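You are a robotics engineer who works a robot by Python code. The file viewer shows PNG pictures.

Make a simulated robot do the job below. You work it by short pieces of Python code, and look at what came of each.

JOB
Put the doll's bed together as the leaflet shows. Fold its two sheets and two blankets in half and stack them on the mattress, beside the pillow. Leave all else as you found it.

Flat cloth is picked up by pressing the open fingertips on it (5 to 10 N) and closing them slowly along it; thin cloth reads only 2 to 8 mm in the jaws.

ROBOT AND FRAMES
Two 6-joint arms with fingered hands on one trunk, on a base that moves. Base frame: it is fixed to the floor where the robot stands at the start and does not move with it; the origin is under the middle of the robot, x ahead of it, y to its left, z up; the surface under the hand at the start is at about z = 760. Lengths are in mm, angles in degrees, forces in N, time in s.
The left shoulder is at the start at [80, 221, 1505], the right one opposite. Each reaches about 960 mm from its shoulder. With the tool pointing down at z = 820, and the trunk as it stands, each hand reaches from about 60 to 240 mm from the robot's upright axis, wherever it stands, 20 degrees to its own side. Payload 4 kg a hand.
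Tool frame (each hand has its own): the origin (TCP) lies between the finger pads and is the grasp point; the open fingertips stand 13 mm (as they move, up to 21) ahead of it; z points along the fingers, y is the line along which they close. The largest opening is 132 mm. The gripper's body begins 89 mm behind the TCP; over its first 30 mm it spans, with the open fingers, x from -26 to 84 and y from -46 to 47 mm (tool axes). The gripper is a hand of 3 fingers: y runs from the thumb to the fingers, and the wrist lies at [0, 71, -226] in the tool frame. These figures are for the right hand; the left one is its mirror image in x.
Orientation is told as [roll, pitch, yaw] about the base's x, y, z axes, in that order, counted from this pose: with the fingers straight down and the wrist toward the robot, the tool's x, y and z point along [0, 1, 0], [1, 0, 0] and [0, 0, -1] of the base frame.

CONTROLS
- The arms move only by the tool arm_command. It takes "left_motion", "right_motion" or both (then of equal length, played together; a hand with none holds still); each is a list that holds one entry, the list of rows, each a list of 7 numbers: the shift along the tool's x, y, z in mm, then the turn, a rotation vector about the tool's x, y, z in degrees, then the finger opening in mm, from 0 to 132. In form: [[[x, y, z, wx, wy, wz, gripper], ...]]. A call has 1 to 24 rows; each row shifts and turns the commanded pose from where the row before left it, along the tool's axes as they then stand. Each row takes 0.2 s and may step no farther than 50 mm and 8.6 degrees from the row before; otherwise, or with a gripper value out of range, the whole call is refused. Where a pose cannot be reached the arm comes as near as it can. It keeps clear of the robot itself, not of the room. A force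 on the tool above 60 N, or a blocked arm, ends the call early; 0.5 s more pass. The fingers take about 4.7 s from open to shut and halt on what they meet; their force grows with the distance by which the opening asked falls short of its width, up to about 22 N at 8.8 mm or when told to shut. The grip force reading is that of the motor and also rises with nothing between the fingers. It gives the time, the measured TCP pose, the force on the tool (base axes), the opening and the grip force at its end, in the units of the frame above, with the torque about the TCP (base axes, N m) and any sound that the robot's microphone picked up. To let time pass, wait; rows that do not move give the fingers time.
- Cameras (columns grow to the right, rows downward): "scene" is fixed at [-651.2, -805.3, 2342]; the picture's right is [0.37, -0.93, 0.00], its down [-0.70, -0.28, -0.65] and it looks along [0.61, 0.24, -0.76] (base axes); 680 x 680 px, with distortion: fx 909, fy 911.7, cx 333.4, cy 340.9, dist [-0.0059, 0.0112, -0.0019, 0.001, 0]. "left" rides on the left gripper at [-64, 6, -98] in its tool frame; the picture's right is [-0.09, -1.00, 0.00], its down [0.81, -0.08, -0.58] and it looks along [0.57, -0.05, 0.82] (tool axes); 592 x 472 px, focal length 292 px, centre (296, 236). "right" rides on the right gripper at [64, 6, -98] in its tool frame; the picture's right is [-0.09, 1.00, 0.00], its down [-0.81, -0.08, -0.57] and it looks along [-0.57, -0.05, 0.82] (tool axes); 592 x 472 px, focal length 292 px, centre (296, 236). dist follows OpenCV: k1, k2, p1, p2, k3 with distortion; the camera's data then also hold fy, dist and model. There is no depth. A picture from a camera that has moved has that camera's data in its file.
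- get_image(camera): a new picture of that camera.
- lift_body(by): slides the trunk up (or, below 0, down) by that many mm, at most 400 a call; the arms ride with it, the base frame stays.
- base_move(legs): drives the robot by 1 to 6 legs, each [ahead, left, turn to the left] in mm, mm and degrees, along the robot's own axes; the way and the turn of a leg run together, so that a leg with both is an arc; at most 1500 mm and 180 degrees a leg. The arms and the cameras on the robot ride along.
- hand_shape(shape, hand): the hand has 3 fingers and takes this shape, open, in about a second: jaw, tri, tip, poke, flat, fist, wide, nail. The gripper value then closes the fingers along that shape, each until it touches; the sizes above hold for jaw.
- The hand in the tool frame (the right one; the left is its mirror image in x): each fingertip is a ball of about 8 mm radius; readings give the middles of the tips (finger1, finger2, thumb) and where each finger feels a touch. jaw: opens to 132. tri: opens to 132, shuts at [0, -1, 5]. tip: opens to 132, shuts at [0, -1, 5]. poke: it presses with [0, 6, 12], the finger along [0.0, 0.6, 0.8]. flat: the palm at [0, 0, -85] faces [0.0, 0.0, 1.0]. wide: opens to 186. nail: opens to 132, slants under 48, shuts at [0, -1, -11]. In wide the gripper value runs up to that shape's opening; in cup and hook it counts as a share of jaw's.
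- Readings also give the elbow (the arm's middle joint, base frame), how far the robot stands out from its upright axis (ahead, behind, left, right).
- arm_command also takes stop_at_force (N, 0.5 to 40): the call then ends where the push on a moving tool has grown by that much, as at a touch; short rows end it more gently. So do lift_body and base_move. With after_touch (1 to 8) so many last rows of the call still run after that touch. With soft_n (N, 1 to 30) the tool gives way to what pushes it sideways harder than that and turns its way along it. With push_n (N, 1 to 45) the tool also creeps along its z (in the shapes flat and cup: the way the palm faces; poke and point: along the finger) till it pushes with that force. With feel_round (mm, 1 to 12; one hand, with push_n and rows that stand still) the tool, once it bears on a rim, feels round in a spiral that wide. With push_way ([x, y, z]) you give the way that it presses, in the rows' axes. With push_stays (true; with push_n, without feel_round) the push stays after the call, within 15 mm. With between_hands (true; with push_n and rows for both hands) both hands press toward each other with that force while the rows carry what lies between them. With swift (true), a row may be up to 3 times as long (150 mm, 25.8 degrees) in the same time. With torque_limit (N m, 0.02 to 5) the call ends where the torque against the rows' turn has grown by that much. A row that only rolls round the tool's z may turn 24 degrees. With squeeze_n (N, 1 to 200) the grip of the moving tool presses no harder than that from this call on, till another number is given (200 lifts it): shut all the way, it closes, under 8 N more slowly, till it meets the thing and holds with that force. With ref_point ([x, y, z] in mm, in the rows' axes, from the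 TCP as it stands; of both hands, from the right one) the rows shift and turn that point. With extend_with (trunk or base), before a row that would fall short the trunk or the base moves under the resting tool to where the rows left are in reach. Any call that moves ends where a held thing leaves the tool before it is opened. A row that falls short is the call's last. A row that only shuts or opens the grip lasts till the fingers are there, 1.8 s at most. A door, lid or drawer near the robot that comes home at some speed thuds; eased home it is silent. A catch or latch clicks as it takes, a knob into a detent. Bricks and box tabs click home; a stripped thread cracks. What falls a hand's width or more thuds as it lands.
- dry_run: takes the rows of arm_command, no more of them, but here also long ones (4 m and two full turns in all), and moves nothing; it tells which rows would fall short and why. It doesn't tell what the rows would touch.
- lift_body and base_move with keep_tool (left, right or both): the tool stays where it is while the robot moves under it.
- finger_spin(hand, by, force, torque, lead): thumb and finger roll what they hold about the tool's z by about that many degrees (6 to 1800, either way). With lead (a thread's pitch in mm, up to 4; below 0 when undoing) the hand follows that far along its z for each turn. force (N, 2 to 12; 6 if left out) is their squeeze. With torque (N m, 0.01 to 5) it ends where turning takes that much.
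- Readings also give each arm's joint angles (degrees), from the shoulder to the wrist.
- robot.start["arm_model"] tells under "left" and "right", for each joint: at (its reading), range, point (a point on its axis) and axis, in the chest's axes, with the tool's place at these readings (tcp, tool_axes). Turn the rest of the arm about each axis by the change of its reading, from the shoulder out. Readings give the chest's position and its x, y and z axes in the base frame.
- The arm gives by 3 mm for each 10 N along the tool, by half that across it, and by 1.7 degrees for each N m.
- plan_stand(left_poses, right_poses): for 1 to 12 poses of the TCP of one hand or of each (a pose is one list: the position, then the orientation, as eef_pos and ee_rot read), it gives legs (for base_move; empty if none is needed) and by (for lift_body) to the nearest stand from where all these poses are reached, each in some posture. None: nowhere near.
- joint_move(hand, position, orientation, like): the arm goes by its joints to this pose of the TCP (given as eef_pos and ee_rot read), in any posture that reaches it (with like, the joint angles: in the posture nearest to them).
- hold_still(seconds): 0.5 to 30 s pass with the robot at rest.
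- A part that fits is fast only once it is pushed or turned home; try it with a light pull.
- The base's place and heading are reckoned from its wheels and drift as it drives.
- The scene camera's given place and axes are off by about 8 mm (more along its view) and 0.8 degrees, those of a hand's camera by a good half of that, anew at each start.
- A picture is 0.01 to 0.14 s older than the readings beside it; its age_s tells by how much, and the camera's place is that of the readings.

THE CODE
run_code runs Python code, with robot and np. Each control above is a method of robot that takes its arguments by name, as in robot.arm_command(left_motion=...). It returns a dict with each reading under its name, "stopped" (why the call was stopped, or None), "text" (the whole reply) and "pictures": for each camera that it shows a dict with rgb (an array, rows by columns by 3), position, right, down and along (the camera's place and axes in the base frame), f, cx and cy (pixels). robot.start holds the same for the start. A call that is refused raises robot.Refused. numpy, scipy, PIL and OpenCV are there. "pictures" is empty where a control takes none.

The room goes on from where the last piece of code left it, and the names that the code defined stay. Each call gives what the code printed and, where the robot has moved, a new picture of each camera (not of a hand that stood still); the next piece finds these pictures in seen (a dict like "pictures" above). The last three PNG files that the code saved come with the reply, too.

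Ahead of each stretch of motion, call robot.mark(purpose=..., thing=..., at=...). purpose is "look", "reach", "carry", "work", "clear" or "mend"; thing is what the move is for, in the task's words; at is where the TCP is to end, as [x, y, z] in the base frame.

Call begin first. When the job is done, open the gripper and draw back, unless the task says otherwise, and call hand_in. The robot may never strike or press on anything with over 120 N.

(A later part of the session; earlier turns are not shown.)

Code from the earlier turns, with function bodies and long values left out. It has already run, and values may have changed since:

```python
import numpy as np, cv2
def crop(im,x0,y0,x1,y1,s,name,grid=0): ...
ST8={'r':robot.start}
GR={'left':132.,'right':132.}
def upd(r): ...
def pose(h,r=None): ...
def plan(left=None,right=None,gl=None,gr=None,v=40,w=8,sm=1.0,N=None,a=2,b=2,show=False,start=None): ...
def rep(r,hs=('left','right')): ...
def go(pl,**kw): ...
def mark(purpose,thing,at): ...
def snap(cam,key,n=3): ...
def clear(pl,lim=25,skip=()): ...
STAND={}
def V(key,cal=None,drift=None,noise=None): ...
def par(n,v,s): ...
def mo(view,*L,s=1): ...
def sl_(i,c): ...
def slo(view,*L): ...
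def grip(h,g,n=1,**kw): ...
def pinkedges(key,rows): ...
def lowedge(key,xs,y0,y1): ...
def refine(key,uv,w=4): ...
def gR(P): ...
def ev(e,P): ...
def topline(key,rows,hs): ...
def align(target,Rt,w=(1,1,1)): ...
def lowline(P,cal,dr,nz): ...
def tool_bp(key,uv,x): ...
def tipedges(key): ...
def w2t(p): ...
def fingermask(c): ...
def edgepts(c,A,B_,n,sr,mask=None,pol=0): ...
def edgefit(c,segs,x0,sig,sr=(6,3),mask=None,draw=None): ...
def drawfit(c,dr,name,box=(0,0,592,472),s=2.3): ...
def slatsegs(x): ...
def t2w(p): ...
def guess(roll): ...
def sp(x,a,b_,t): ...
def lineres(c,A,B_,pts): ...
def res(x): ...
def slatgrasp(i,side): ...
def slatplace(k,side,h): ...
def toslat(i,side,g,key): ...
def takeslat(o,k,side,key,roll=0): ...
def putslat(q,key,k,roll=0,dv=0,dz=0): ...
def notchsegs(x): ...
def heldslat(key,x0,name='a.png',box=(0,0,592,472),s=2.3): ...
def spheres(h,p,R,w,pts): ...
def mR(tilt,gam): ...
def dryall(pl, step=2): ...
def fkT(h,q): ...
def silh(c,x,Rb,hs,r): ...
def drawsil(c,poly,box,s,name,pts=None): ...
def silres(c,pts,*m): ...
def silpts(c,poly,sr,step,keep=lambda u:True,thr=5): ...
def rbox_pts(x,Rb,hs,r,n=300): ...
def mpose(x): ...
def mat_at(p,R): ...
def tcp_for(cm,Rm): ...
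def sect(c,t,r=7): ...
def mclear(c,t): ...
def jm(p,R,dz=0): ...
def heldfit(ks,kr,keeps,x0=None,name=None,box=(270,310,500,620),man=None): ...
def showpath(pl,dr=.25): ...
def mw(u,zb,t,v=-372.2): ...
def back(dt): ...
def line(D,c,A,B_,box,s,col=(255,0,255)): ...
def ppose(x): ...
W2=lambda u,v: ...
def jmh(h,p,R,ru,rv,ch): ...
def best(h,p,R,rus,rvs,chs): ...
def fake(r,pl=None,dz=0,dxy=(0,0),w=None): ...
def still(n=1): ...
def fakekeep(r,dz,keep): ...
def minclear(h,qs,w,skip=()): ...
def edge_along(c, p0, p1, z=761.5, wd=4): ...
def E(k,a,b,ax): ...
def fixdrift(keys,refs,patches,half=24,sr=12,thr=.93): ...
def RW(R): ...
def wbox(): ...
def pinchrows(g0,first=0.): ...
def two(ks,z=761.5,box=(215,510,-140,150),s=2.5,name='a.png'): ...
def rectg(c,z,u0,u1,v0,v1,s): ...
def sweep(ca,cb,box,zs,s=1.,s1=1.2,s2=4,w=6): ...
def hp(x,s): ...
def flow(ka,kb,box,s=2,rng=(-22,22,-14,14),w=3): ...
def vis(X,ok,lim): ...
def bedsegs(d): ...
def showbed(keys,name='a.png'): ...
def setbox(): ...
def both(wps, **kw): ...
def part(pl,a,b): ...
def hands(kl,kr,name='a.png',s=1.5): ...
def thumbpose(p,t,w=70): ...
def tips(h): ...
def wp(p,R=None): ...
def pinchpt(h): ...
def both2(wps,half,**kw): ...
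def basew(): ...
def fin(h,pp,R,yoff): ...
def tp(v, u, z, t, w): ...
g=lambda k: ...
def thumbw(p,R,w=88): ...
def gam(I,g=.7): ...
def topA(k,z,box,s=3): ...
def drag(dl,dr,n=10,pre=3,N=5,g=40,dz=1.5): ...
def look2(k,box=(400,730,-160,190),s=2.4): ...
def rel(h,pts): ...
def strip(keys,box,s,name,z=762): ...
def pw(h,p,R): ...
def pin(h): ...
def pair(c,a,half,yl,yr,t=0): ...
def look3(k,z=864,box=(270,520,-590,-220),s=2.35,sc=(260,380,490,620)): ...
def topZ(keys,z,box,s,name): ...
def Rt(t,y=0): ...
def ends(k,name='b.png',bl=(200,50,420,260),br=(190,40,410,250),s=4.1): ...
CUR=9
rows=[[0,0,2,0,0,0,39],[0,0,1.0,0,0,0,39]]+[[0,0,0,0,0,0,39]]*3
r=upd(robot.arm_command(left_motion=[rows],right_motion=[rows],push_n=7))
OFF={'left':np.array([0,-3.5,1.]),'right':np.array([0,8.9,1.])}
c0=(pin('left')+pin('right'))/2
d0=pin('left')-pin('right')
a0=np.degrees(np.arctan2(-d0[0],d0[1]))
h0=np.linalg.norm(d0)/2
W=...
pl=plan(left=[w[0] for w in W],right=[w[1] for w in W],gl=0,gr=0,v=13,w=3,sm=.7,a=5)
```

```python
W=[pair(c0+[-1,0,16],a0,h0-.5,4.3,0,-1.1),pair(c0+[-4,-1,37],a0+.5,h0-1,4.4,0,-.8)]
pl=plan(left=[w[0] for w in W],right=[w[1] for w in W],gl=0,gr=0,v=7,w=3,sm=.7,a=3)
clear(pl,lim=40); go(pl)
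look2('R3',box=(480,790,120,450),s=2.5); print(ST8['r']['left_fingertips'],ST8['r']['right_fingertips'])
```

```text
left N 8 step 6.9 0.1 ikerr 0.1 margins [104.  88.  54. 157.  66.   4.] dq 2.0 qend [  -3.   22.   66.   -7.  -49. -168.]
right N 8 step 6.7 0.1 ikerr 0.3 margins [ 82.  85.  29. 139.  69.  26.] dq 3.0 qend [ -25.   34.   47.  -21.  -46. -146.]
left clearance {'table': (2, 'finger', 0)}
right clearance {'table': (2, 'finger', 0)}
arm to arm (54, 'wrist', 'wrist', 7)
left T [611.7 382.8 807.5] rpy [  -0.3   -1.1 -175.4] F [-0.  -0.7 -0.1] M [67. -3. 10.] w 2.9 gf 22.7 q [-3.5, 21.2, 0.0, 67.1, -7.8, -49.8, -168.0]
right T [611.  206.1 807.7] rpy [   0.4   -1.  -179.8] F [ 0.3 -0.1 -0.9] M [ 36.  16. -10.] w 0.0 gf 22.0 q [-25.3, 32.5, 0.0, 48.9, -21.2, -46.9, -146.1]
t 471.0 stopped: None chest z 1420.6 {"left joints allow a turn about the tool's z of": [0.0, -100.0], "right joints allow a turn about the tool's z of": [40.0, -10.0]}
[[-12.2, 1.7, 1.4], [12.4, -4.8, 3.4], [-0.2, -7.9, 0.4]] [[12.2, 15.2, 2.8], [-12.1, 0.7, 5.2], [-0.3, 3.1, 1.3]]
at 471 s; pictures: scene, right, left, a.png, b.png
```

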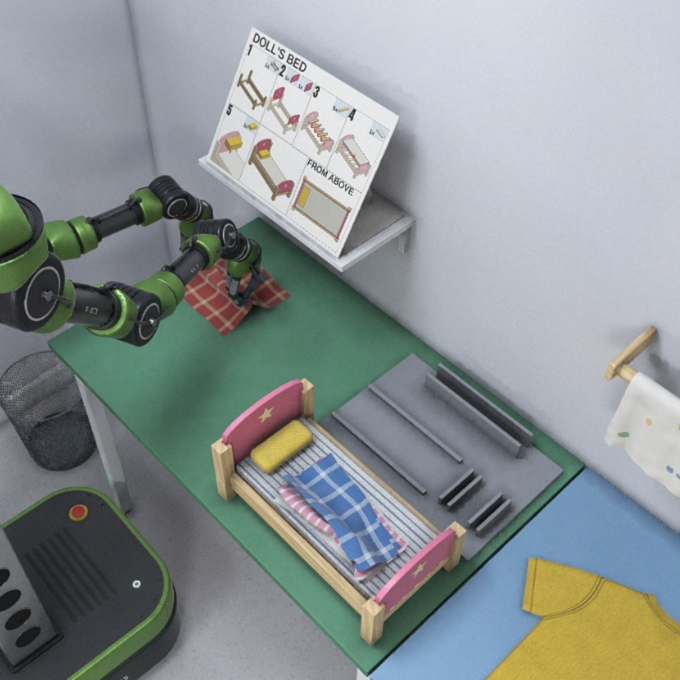

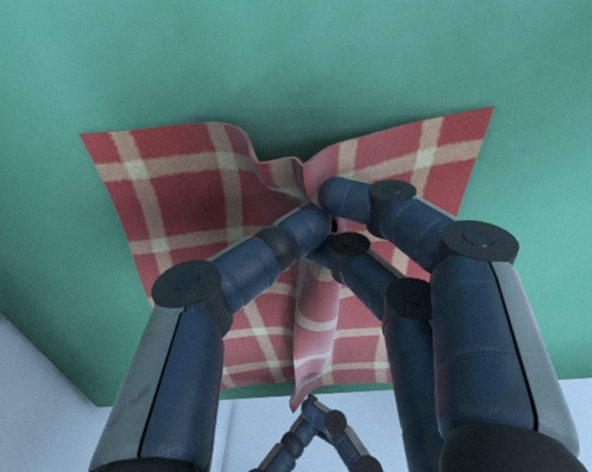

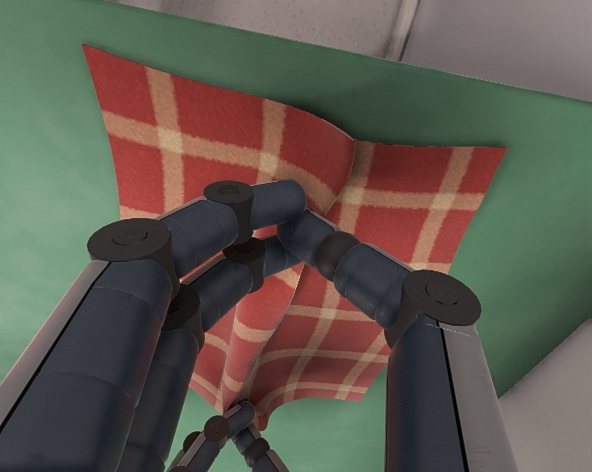

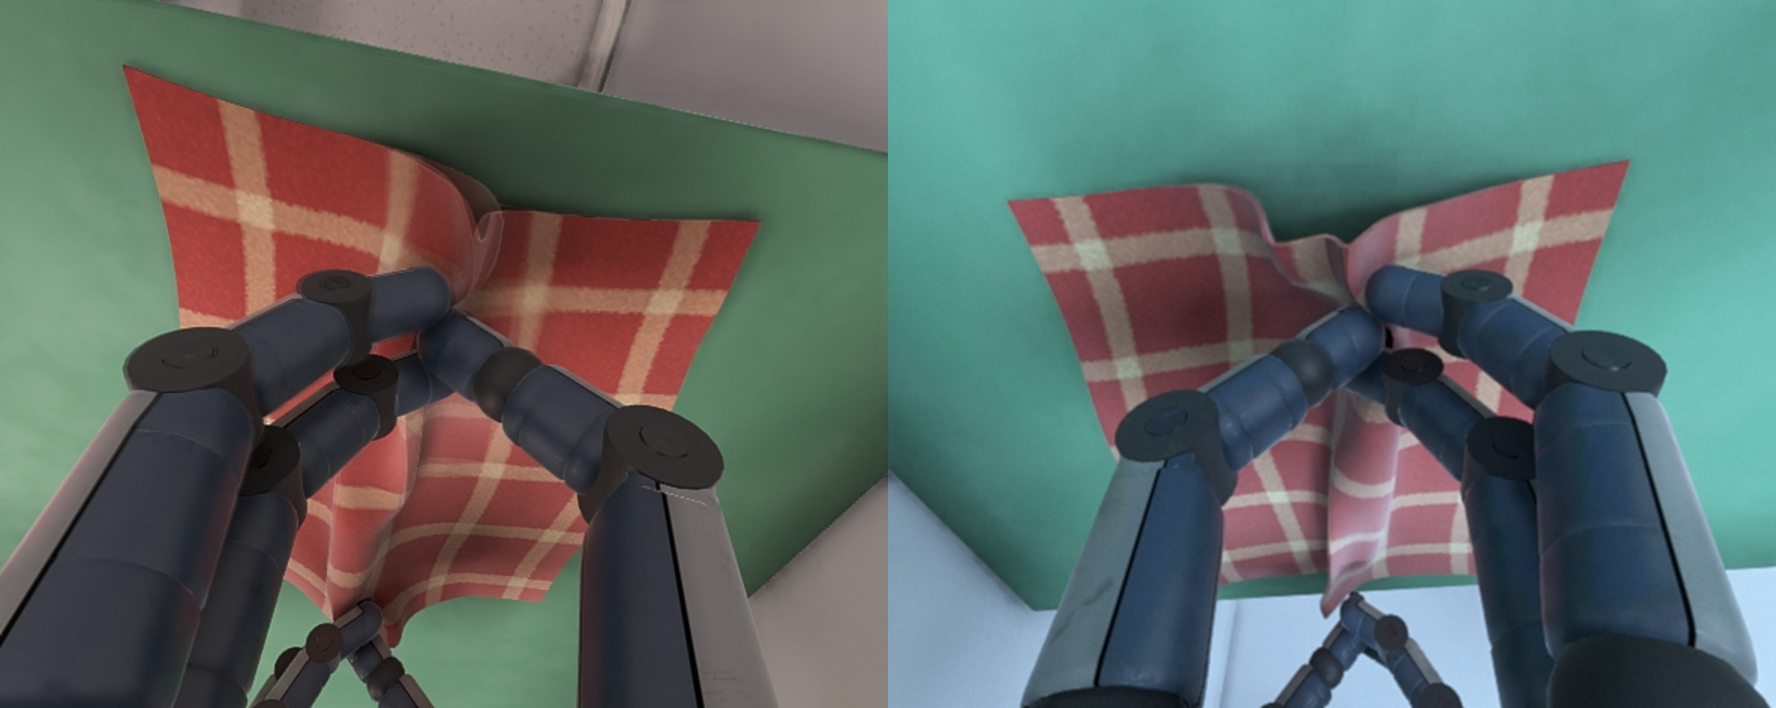

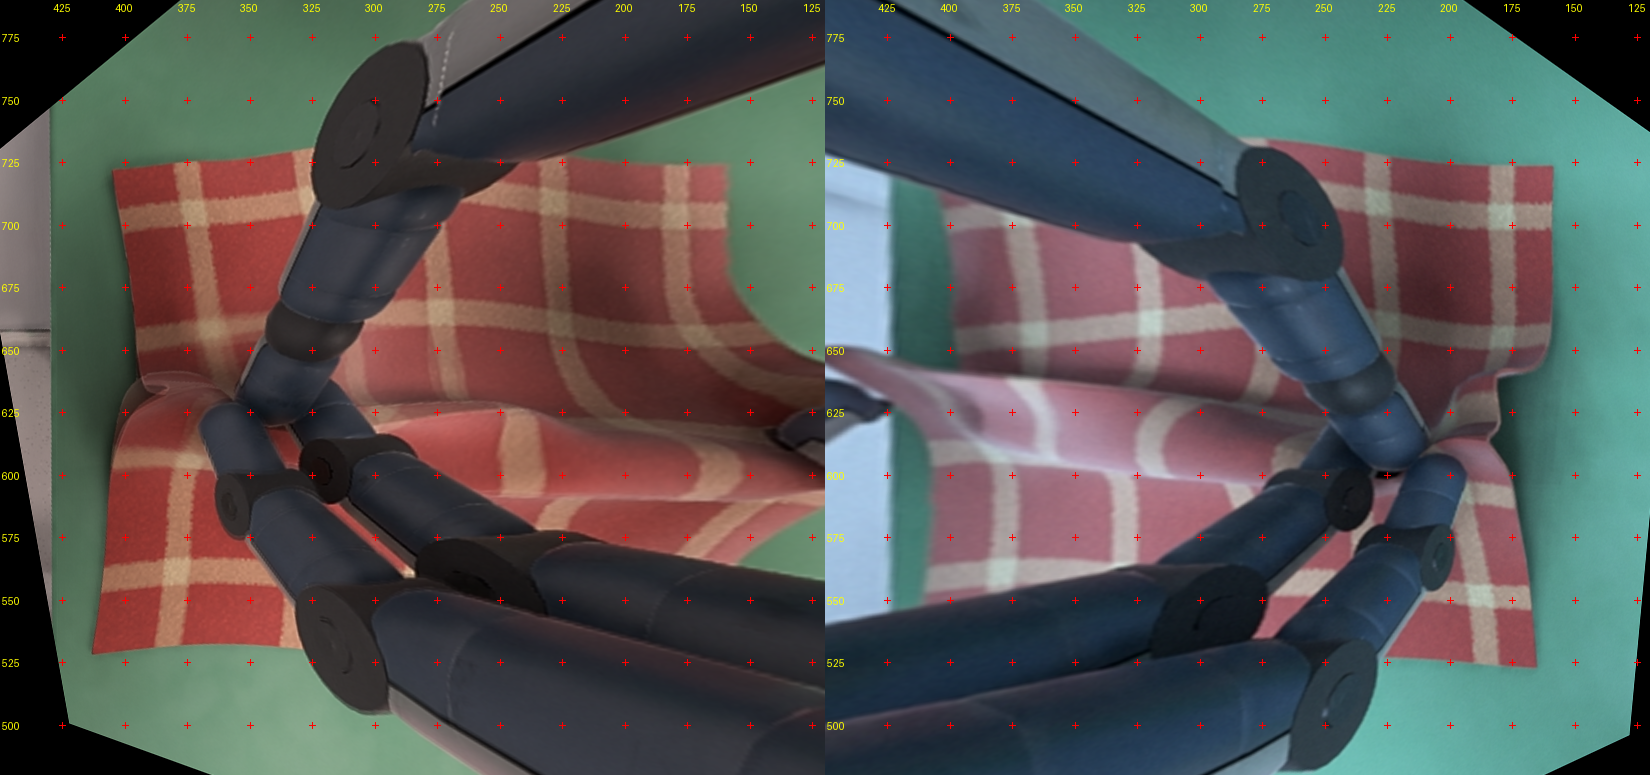

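```python
look2('R4',box=(480,790,120,450),s=2.5)
strip(['R4l','R4r'],(560,700,240,430),4.6,'b.png',z=785)
ends('R4','c.png',bl=(220,80,420,280),br=(230,260,400,430),s=4.4)
for k in ('R4l','R4r'): print(np.round(V(k)['position'],1))
r=robot.dry_run(left_motion=[[[0,0,0,0,0,0,0]]]); print(r['text'][:600])
```

```text
[615.6 431.2 903.8]
[615.3 127.1 909.6]
every row is in reach
left fingertips at the last pose, as now bent (base frame): [[721.0, 108.0, 807.0], [716.0, 84.0, 805.0], [722.0, 94.0, 808.0]]
at 472 s; pictures: scene, a.png, b.png, c.png
```

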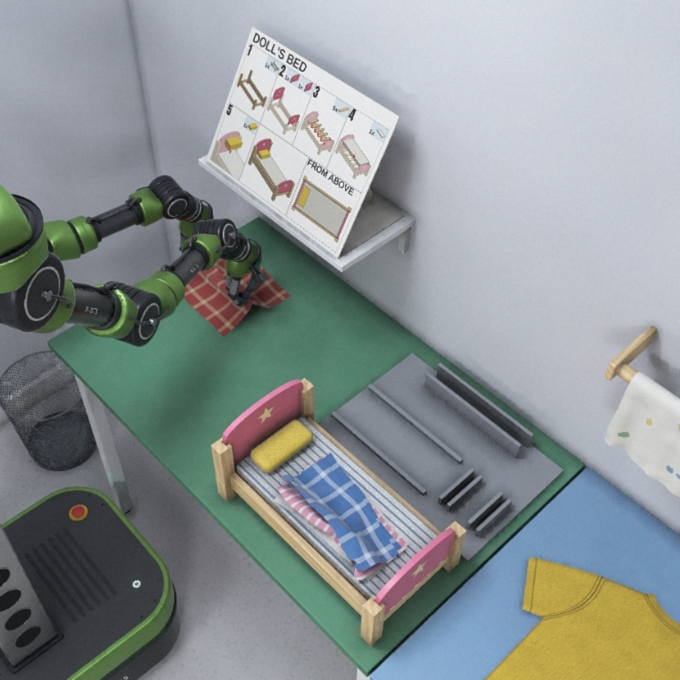

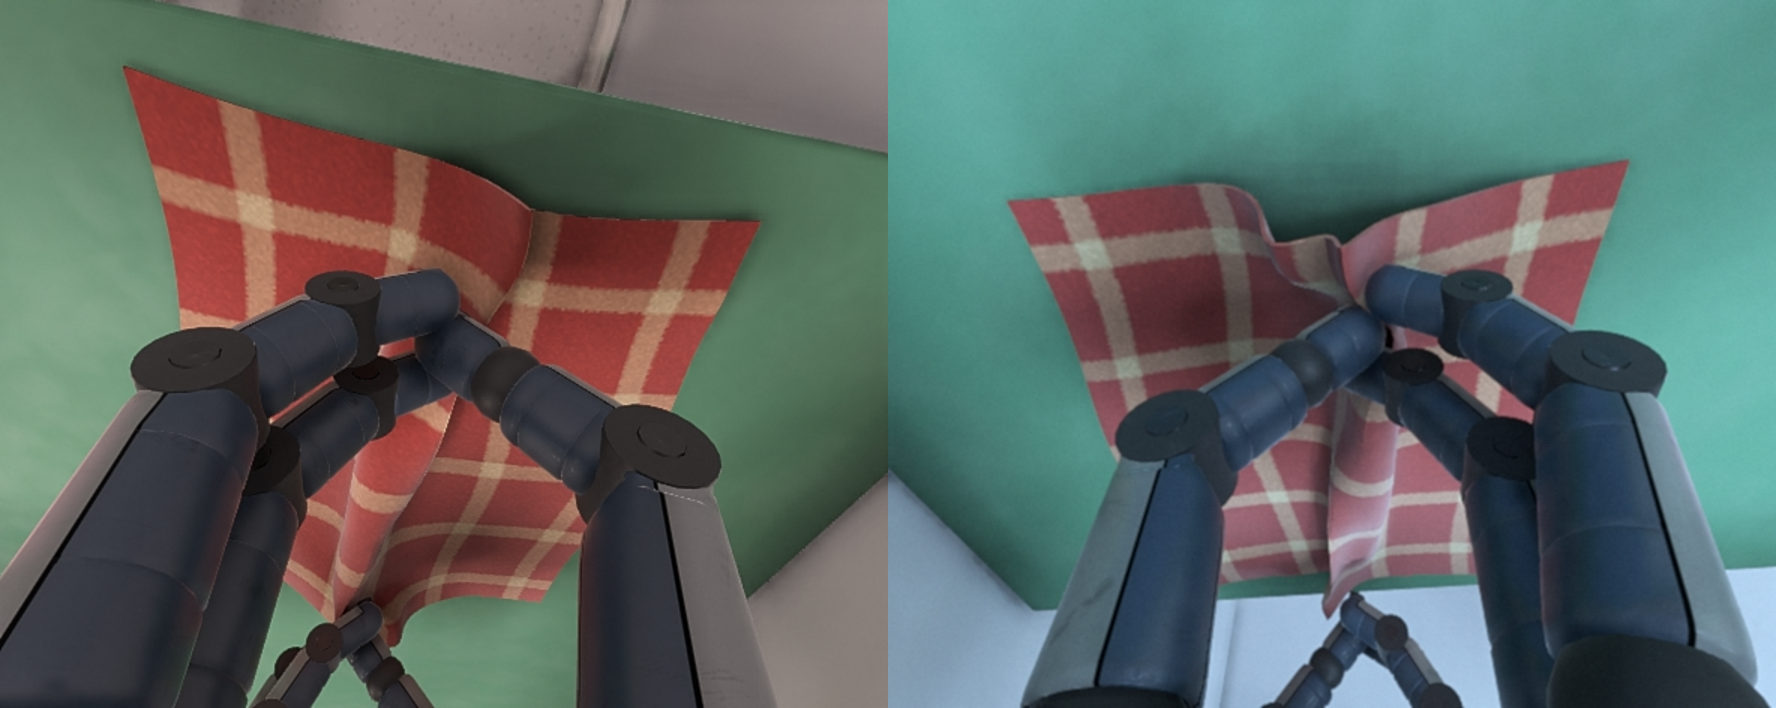

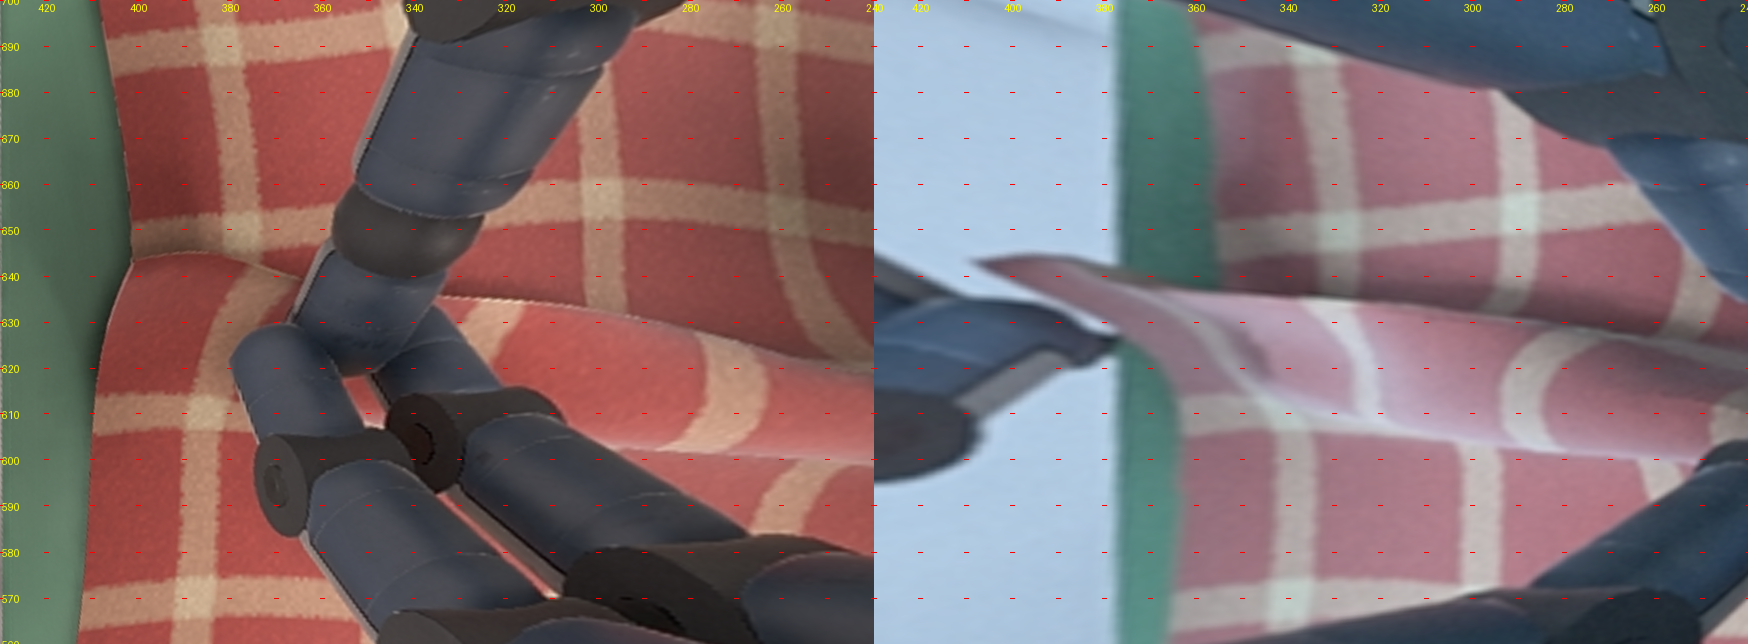

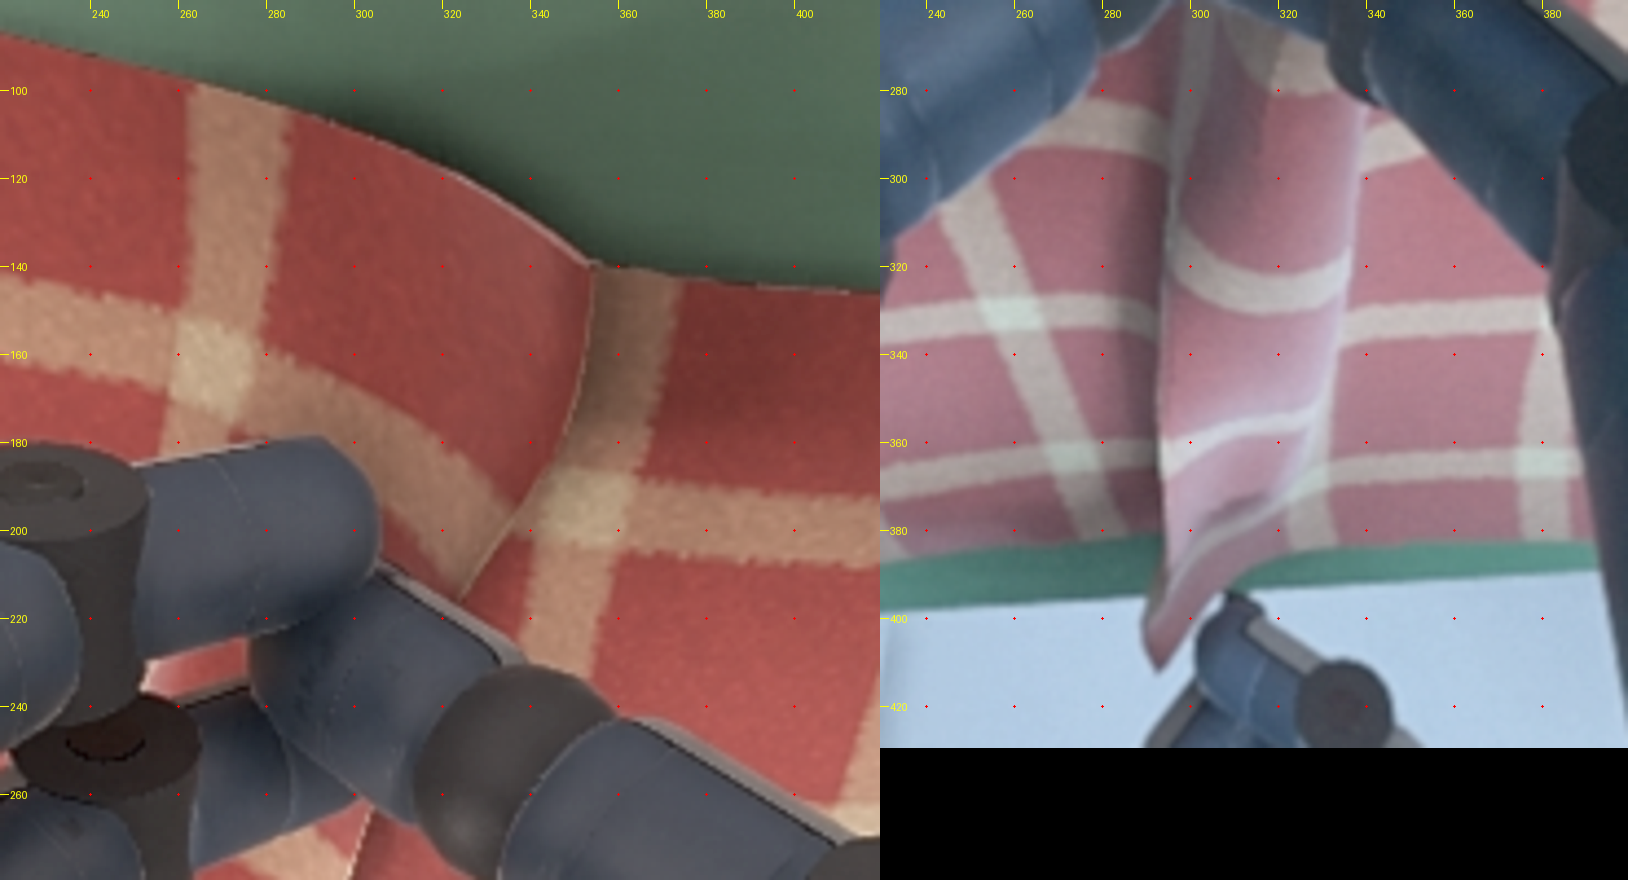

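```python
print(OFF, GR)
print(pin('left'),pin('right'))
print(tips('left'),tips('right'))
print(basew())
```

```text
{'left': array([ 0. , -3.5,  1. ]), 'right': array([0. , 8.9, 1. ])} {'left': 0.0, 'right': 0.0}
[623.2 369.7 806.4] [609.8 192.7 806.9]
[[617.1 381.4 806.2]
 [625.5 357.4 803.9]
 [627.6 370.2 806.9]] [[603.5 180.5 805.3]
 [617.9 204.7 802.4]
 [615.6 193.  806.5]]
[-44.  187.3   0. ]
at 472 s; pictures: none, as the robot has not moved
```

```python
for cam in ('left','right','scene'):
    snap(cam,'r40'+cam[0],3); STAND['r40'+cam[0]]=CUR
hands('r40l','r40r','a.png'); ends('r40','b.png',bl=(160,20,440,300),br=(150,20,430,300),s=3.2)
crop(V('r40s')['rgb'],150,120,450,420,3.4,'c.png')
print(pose('left'),pose('right'))
print(ST8['r']['left_joint angles'],ST8['r']['right_joint angles'])
```

```text
(array([611.7, 382.8, 807.5]), array([[ 0.1, -1. , -0. ],
       [-1. , -0.1,  0. ],
       [-0. ,  0. , -1. ]])) (array([611. , 206.1, 807.7]), array([[ 0., -1., -0.],
       [-1., -0., -0.],
       [ 0.,  0., -1.]]))
[-3.5, 21.2, 0.0, 67.1, -7.8, -49.8, -168.0] [-25.3, 32.5, 0.0, 48.9, -21.2, -46.9, -146.1]
at 472 s; pictures: a.png, b.png, c.png
```

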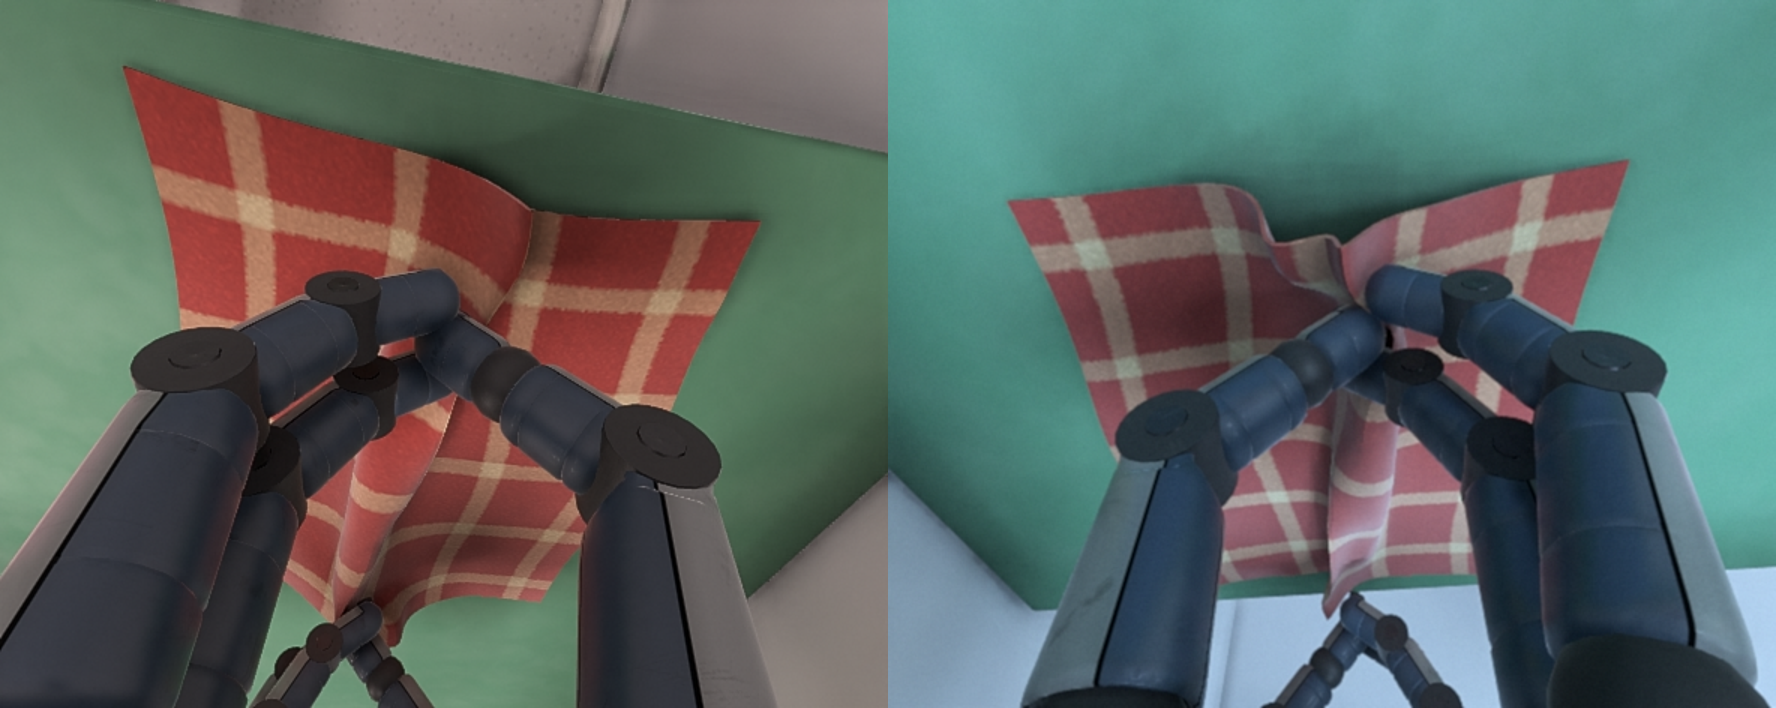

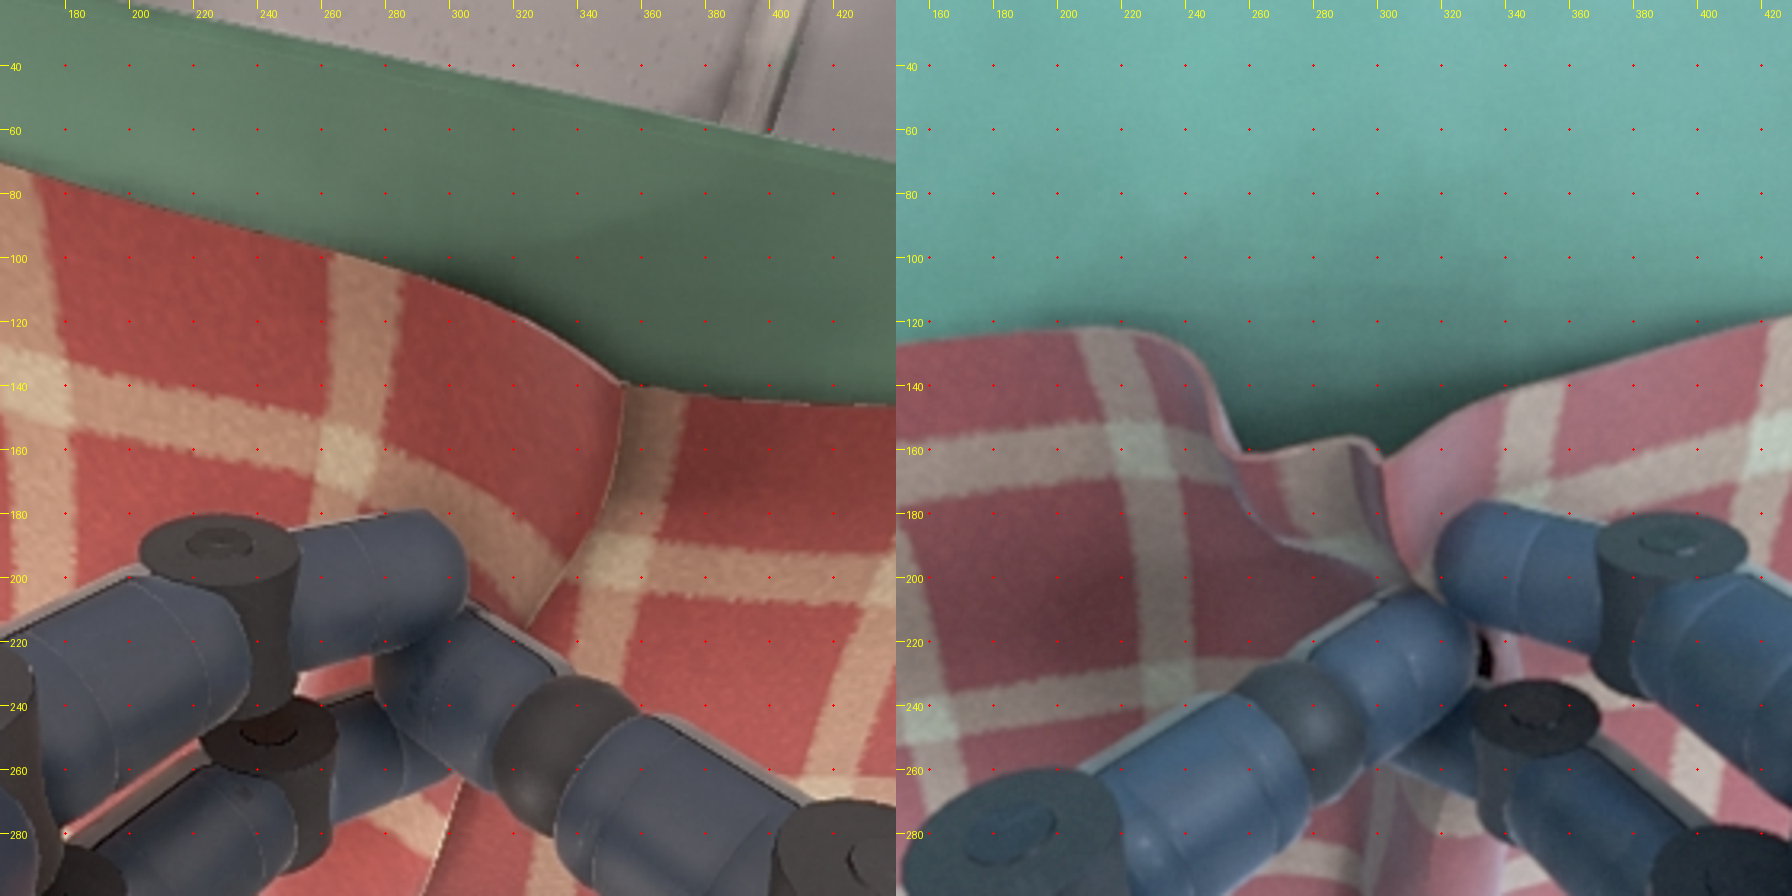

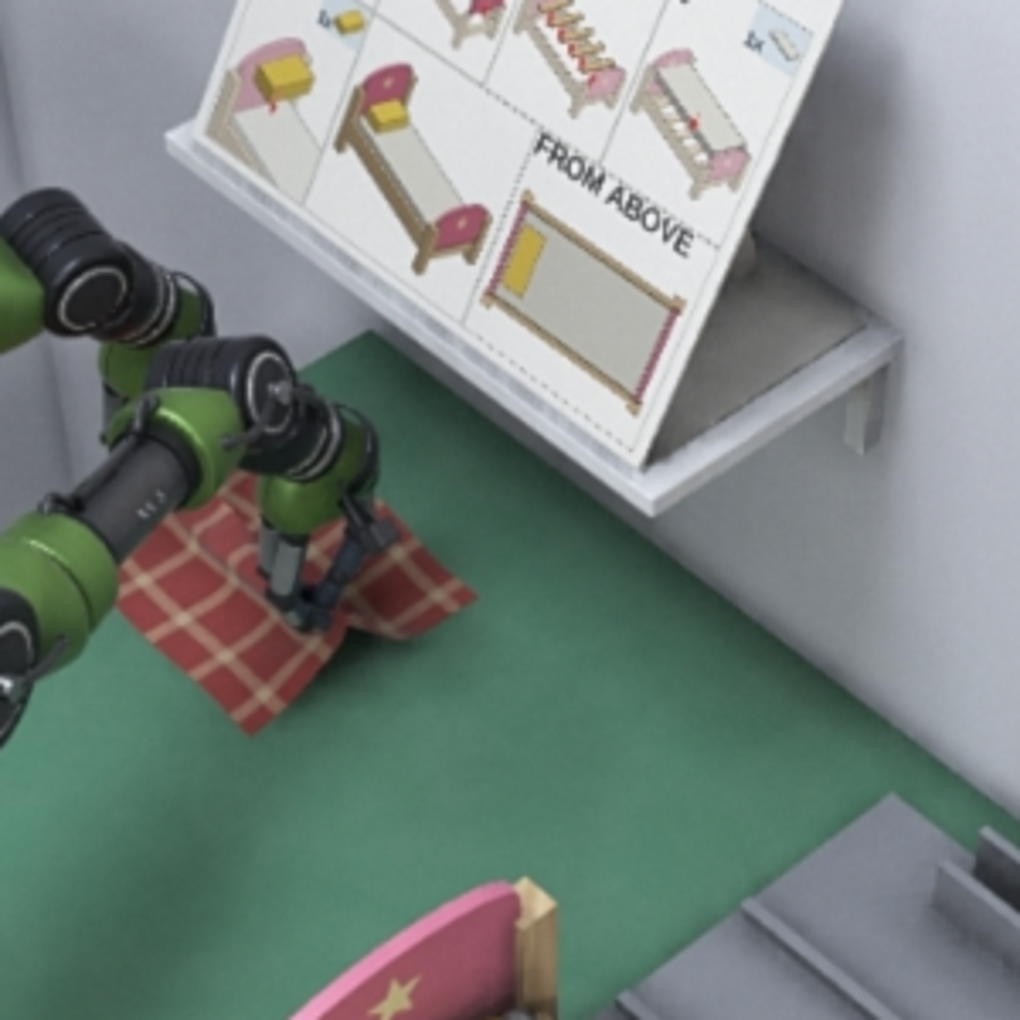

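```python
print(plan.__doc__); 
Rl=Rt(0,4.5)
pl=plan(left=[wp((625,368,804),Rl),wp((629,366,779.5),Rl)],gl=34,v=25,N=9)
print(pl['left']['rows']); print(clear(pl,25)); 
print([ (np.round(t[0],0).tolist()) for t in pl['left']['tr'][::4]])
```

```text
None
left N 9 step 4.5 0.4 ikerr 0.1 margins [103.  88.  56. 155.  66.   4.] dq 1.0 qend [  -4.   24.   58.   -9.  -42. -166.]
[[0.252, -0.681, 0.746, 0.132, 0.036, 0.003, 34.0], [0.724, -1.934, 2.317, 0.369, 0.101, 0.01, 34.0], [0.81, -2.047, 3.47, 0.354, 0.096, 0.009, 34.0], [0.608, -1.352, 3.952, 0.173, 0.047, 0.004, 34.0], [0.479, -0.908, 4.256, 0.057, 0.016, 0.001, 34.0], [0.429, -0.736, 4.373, 0.012, 0.003, 0.0, 34.0], [0.417, -0.695, 4.4, 0.002, 0.0, 0.0, 34.0], [0.311, -0.517, 3.303, 0.0, 0.0, 0.0, 34.0], [0.104, -0.172, 1.101, 0.0, 0.0, 0.0, 34.0]]
left clearance {'table': (7, 'finger', 8)}
arm to arm (52, 'wrist', 'wrist', 1)
None
[[-3.0, 22.0, 66.0, -8.0, -49.0, -168.0], [-4.0, 23.0, 62.0, -8.0, -45.0, -167.0], [-4.0, 24.0, 58.0, -9.0, -42.0, -166.0]]
at 472 s; pictures: none, as the robot has not moved
```

```python
pl=plan(left=[wp((625,368,804),Rl),wp((629,366,779.5),Rl)],gl=34,v=25,N=11,a=5)
print(np.cumsum([r[2] for r in pl['left']['rows']]).round(1))
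mark('mend','red blanket',(629,366,779.5))
r=go(pl)
print(tips('left'))
for cam in ('left','right'):
    snap(cam,'r41'+cam[0],3); STAND['r41'+cam[0]]=CUR
hands('r41l','r41r','a.png'); ends('r41','b.png',bl=(160,60,440,340),br=(170,250,390,470),s=3.2)
```

```text
left N 11 step 4.2 0.3 ikerr 0.1 margins [103.  88.  56. 155.  66.   4.] dq 1.0 qend [  -4.   24.   58.   -9.  -42. -166.]
[ 0.3  1.1  2.6  4.7  7.8 11.6 15.6 19.7 23.8 26.9 27.9]
left T [621.5 379.4 780.2] rpy [  -0.1   -0.3 -175.4] F [ 0.7 -1.1 -0.1] M [166. 119.  40.] w 33.8 gf 0.2 q [-3.8, 23.6, 0.0, 58.6, -8.9, -43.1, -166.3]
t 474.6 stopped: None chest z 1420.6 {"left joints allow a turn about the tool's z of": [0.0, -80.0]}
[[603.2 375.7 775.2]
 [605.5 352.3 775.6]
 [655.2 367.9 775.8]]
at 475 s; pictures: scene, left, a.png, b.png
```

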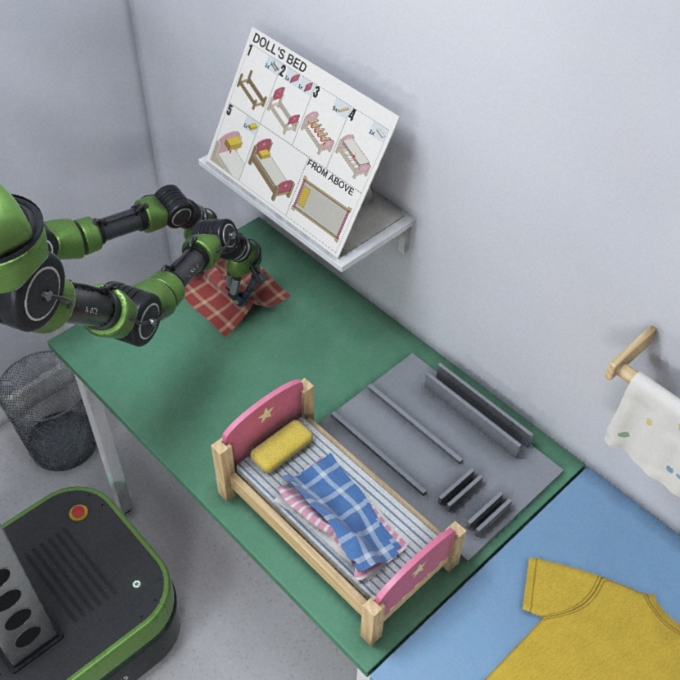

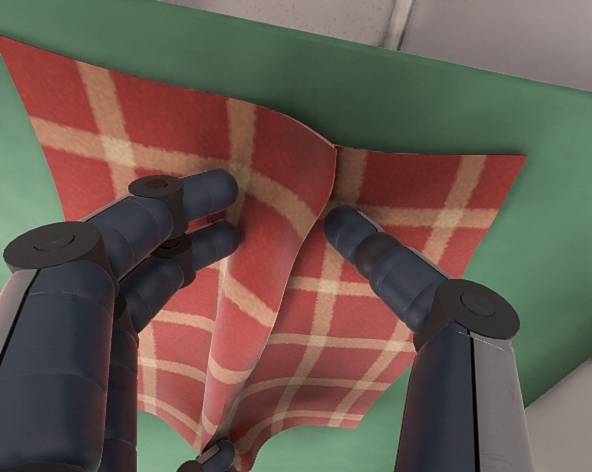

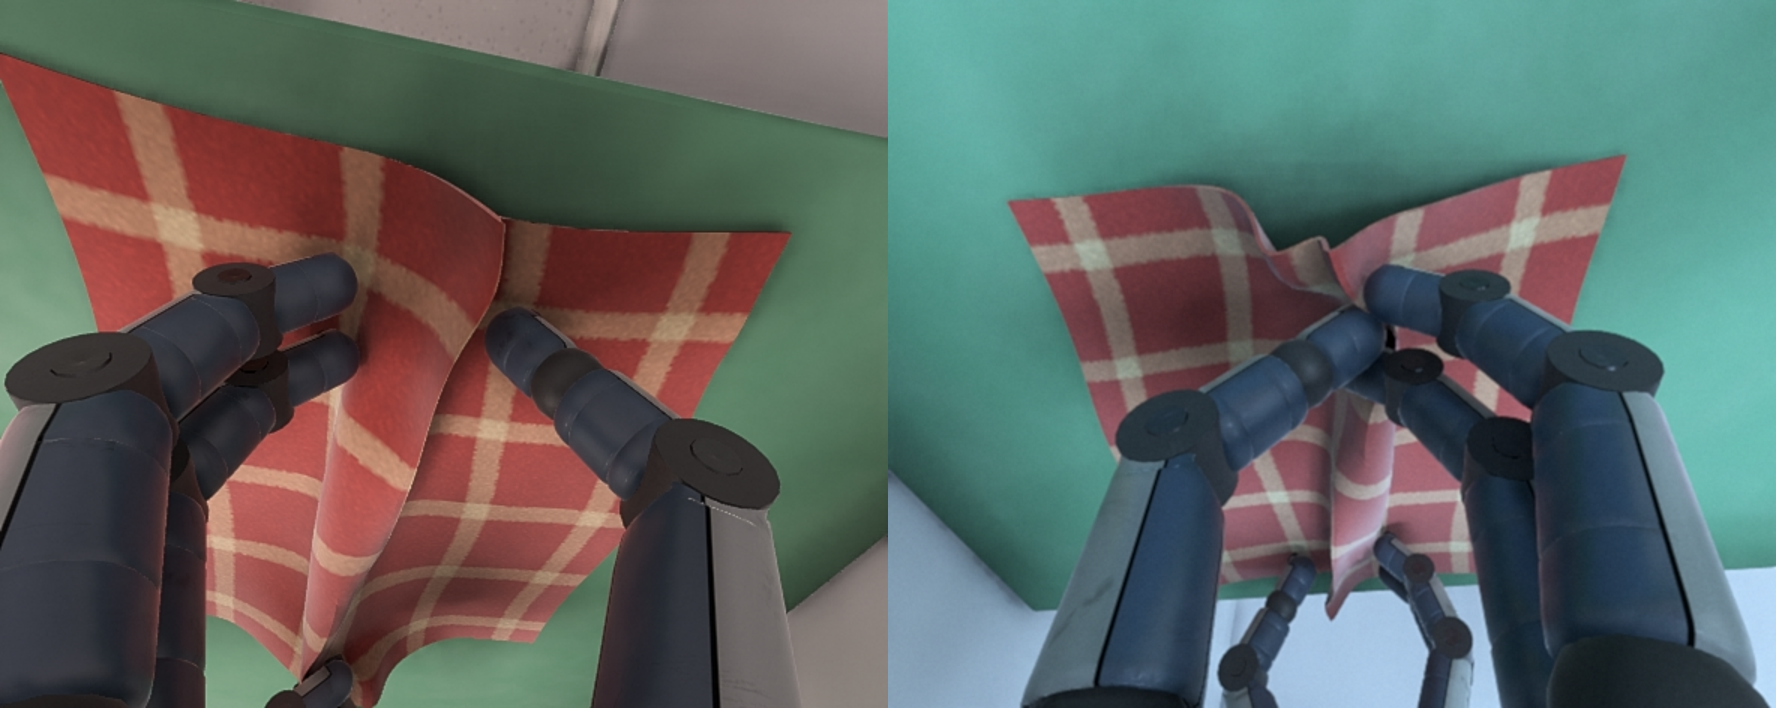

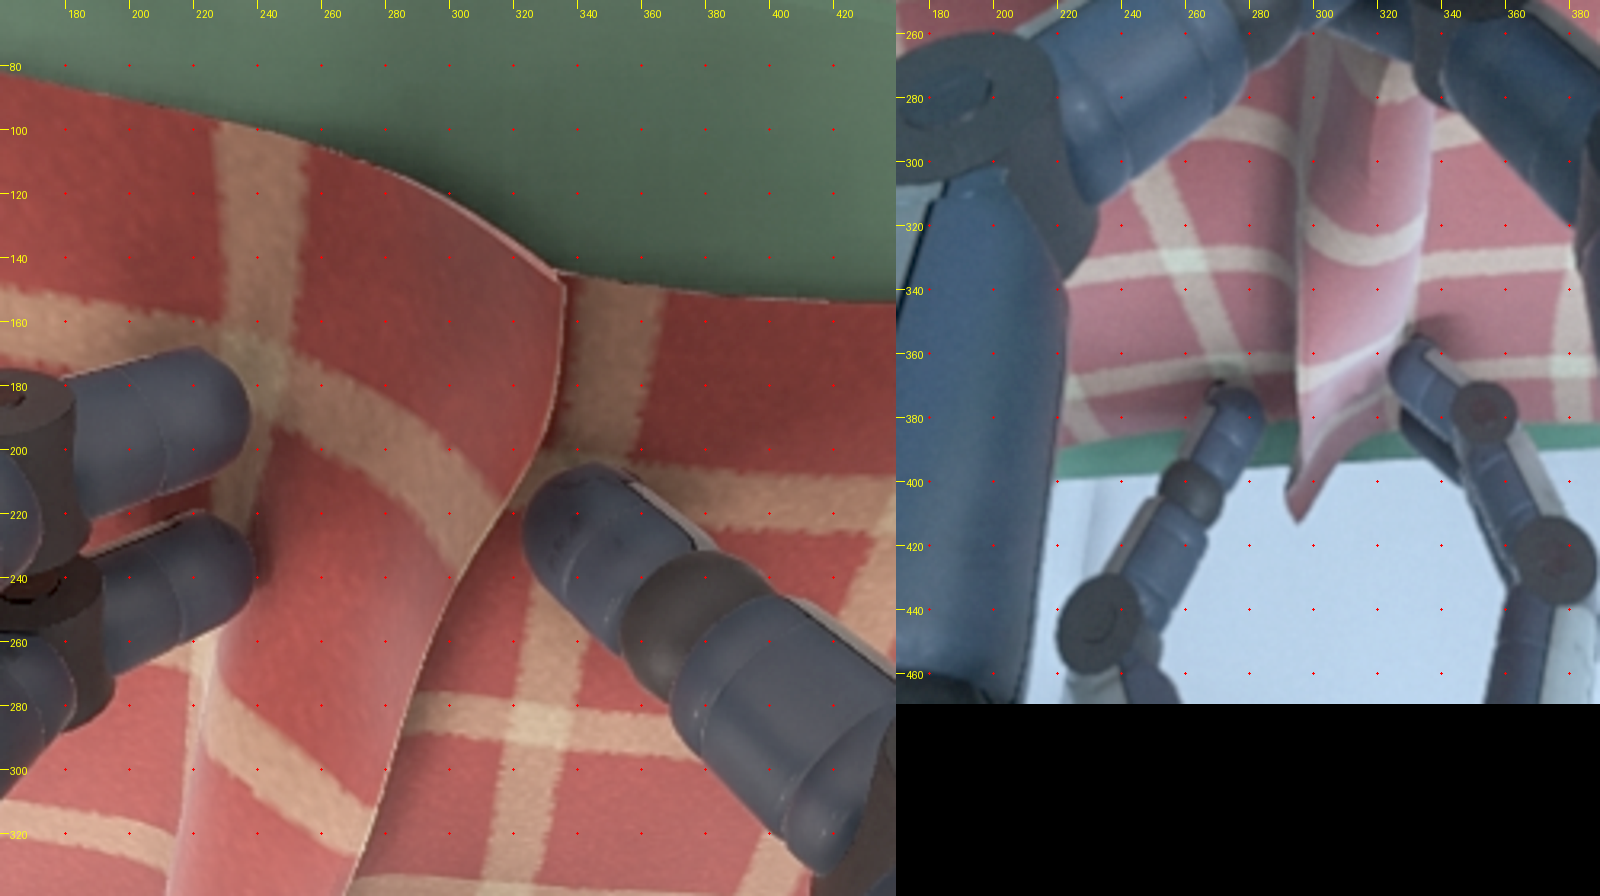

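```python
r=upd(robot.arm_command(left_motion=[[[0,0,2.5,0,0,0,0],[0,0,0,0,0,0,0]]])); GR['left']=0; rep(r,['left'])
print(r['left_fingertips'],tips('left'))
for cam in ('left','right'):
    snap(cam,'r42'+cam[0],3); STAND['r42'+cam[0]]=CUR
hands('r42l','r42r','a.png'); ends('r42','b.png',bl=(160,60,440,340),br=(170,250,390,470),s=3.2)
```

```text
left T [621.2 379.6 777.6] rpy [   0.3    0.  -175.4] F [ 0.5 -0.3  0.7] M [ 40. 106.  10.] w 11.7 gf 0.1 q [-3.6, 23.4, 0.0, 58.4, -8.5, -42.3, -166.5]
t 475.5 stopped: None chest z 1420.6 {"left joints allow a turn about the tool's z of": [0.0, -70.0]}
[[-11.7, 15.2, 4.5], [12.1, 13.9, 5.6], [-0.2, -15.0, 3.5]] [[613.3 376.6 773. ]
 [616.5 352.9 772.1]
 [644.3 367.5 774.1]]
at 476 s; pictures: scene, left, a.png, b.png
```

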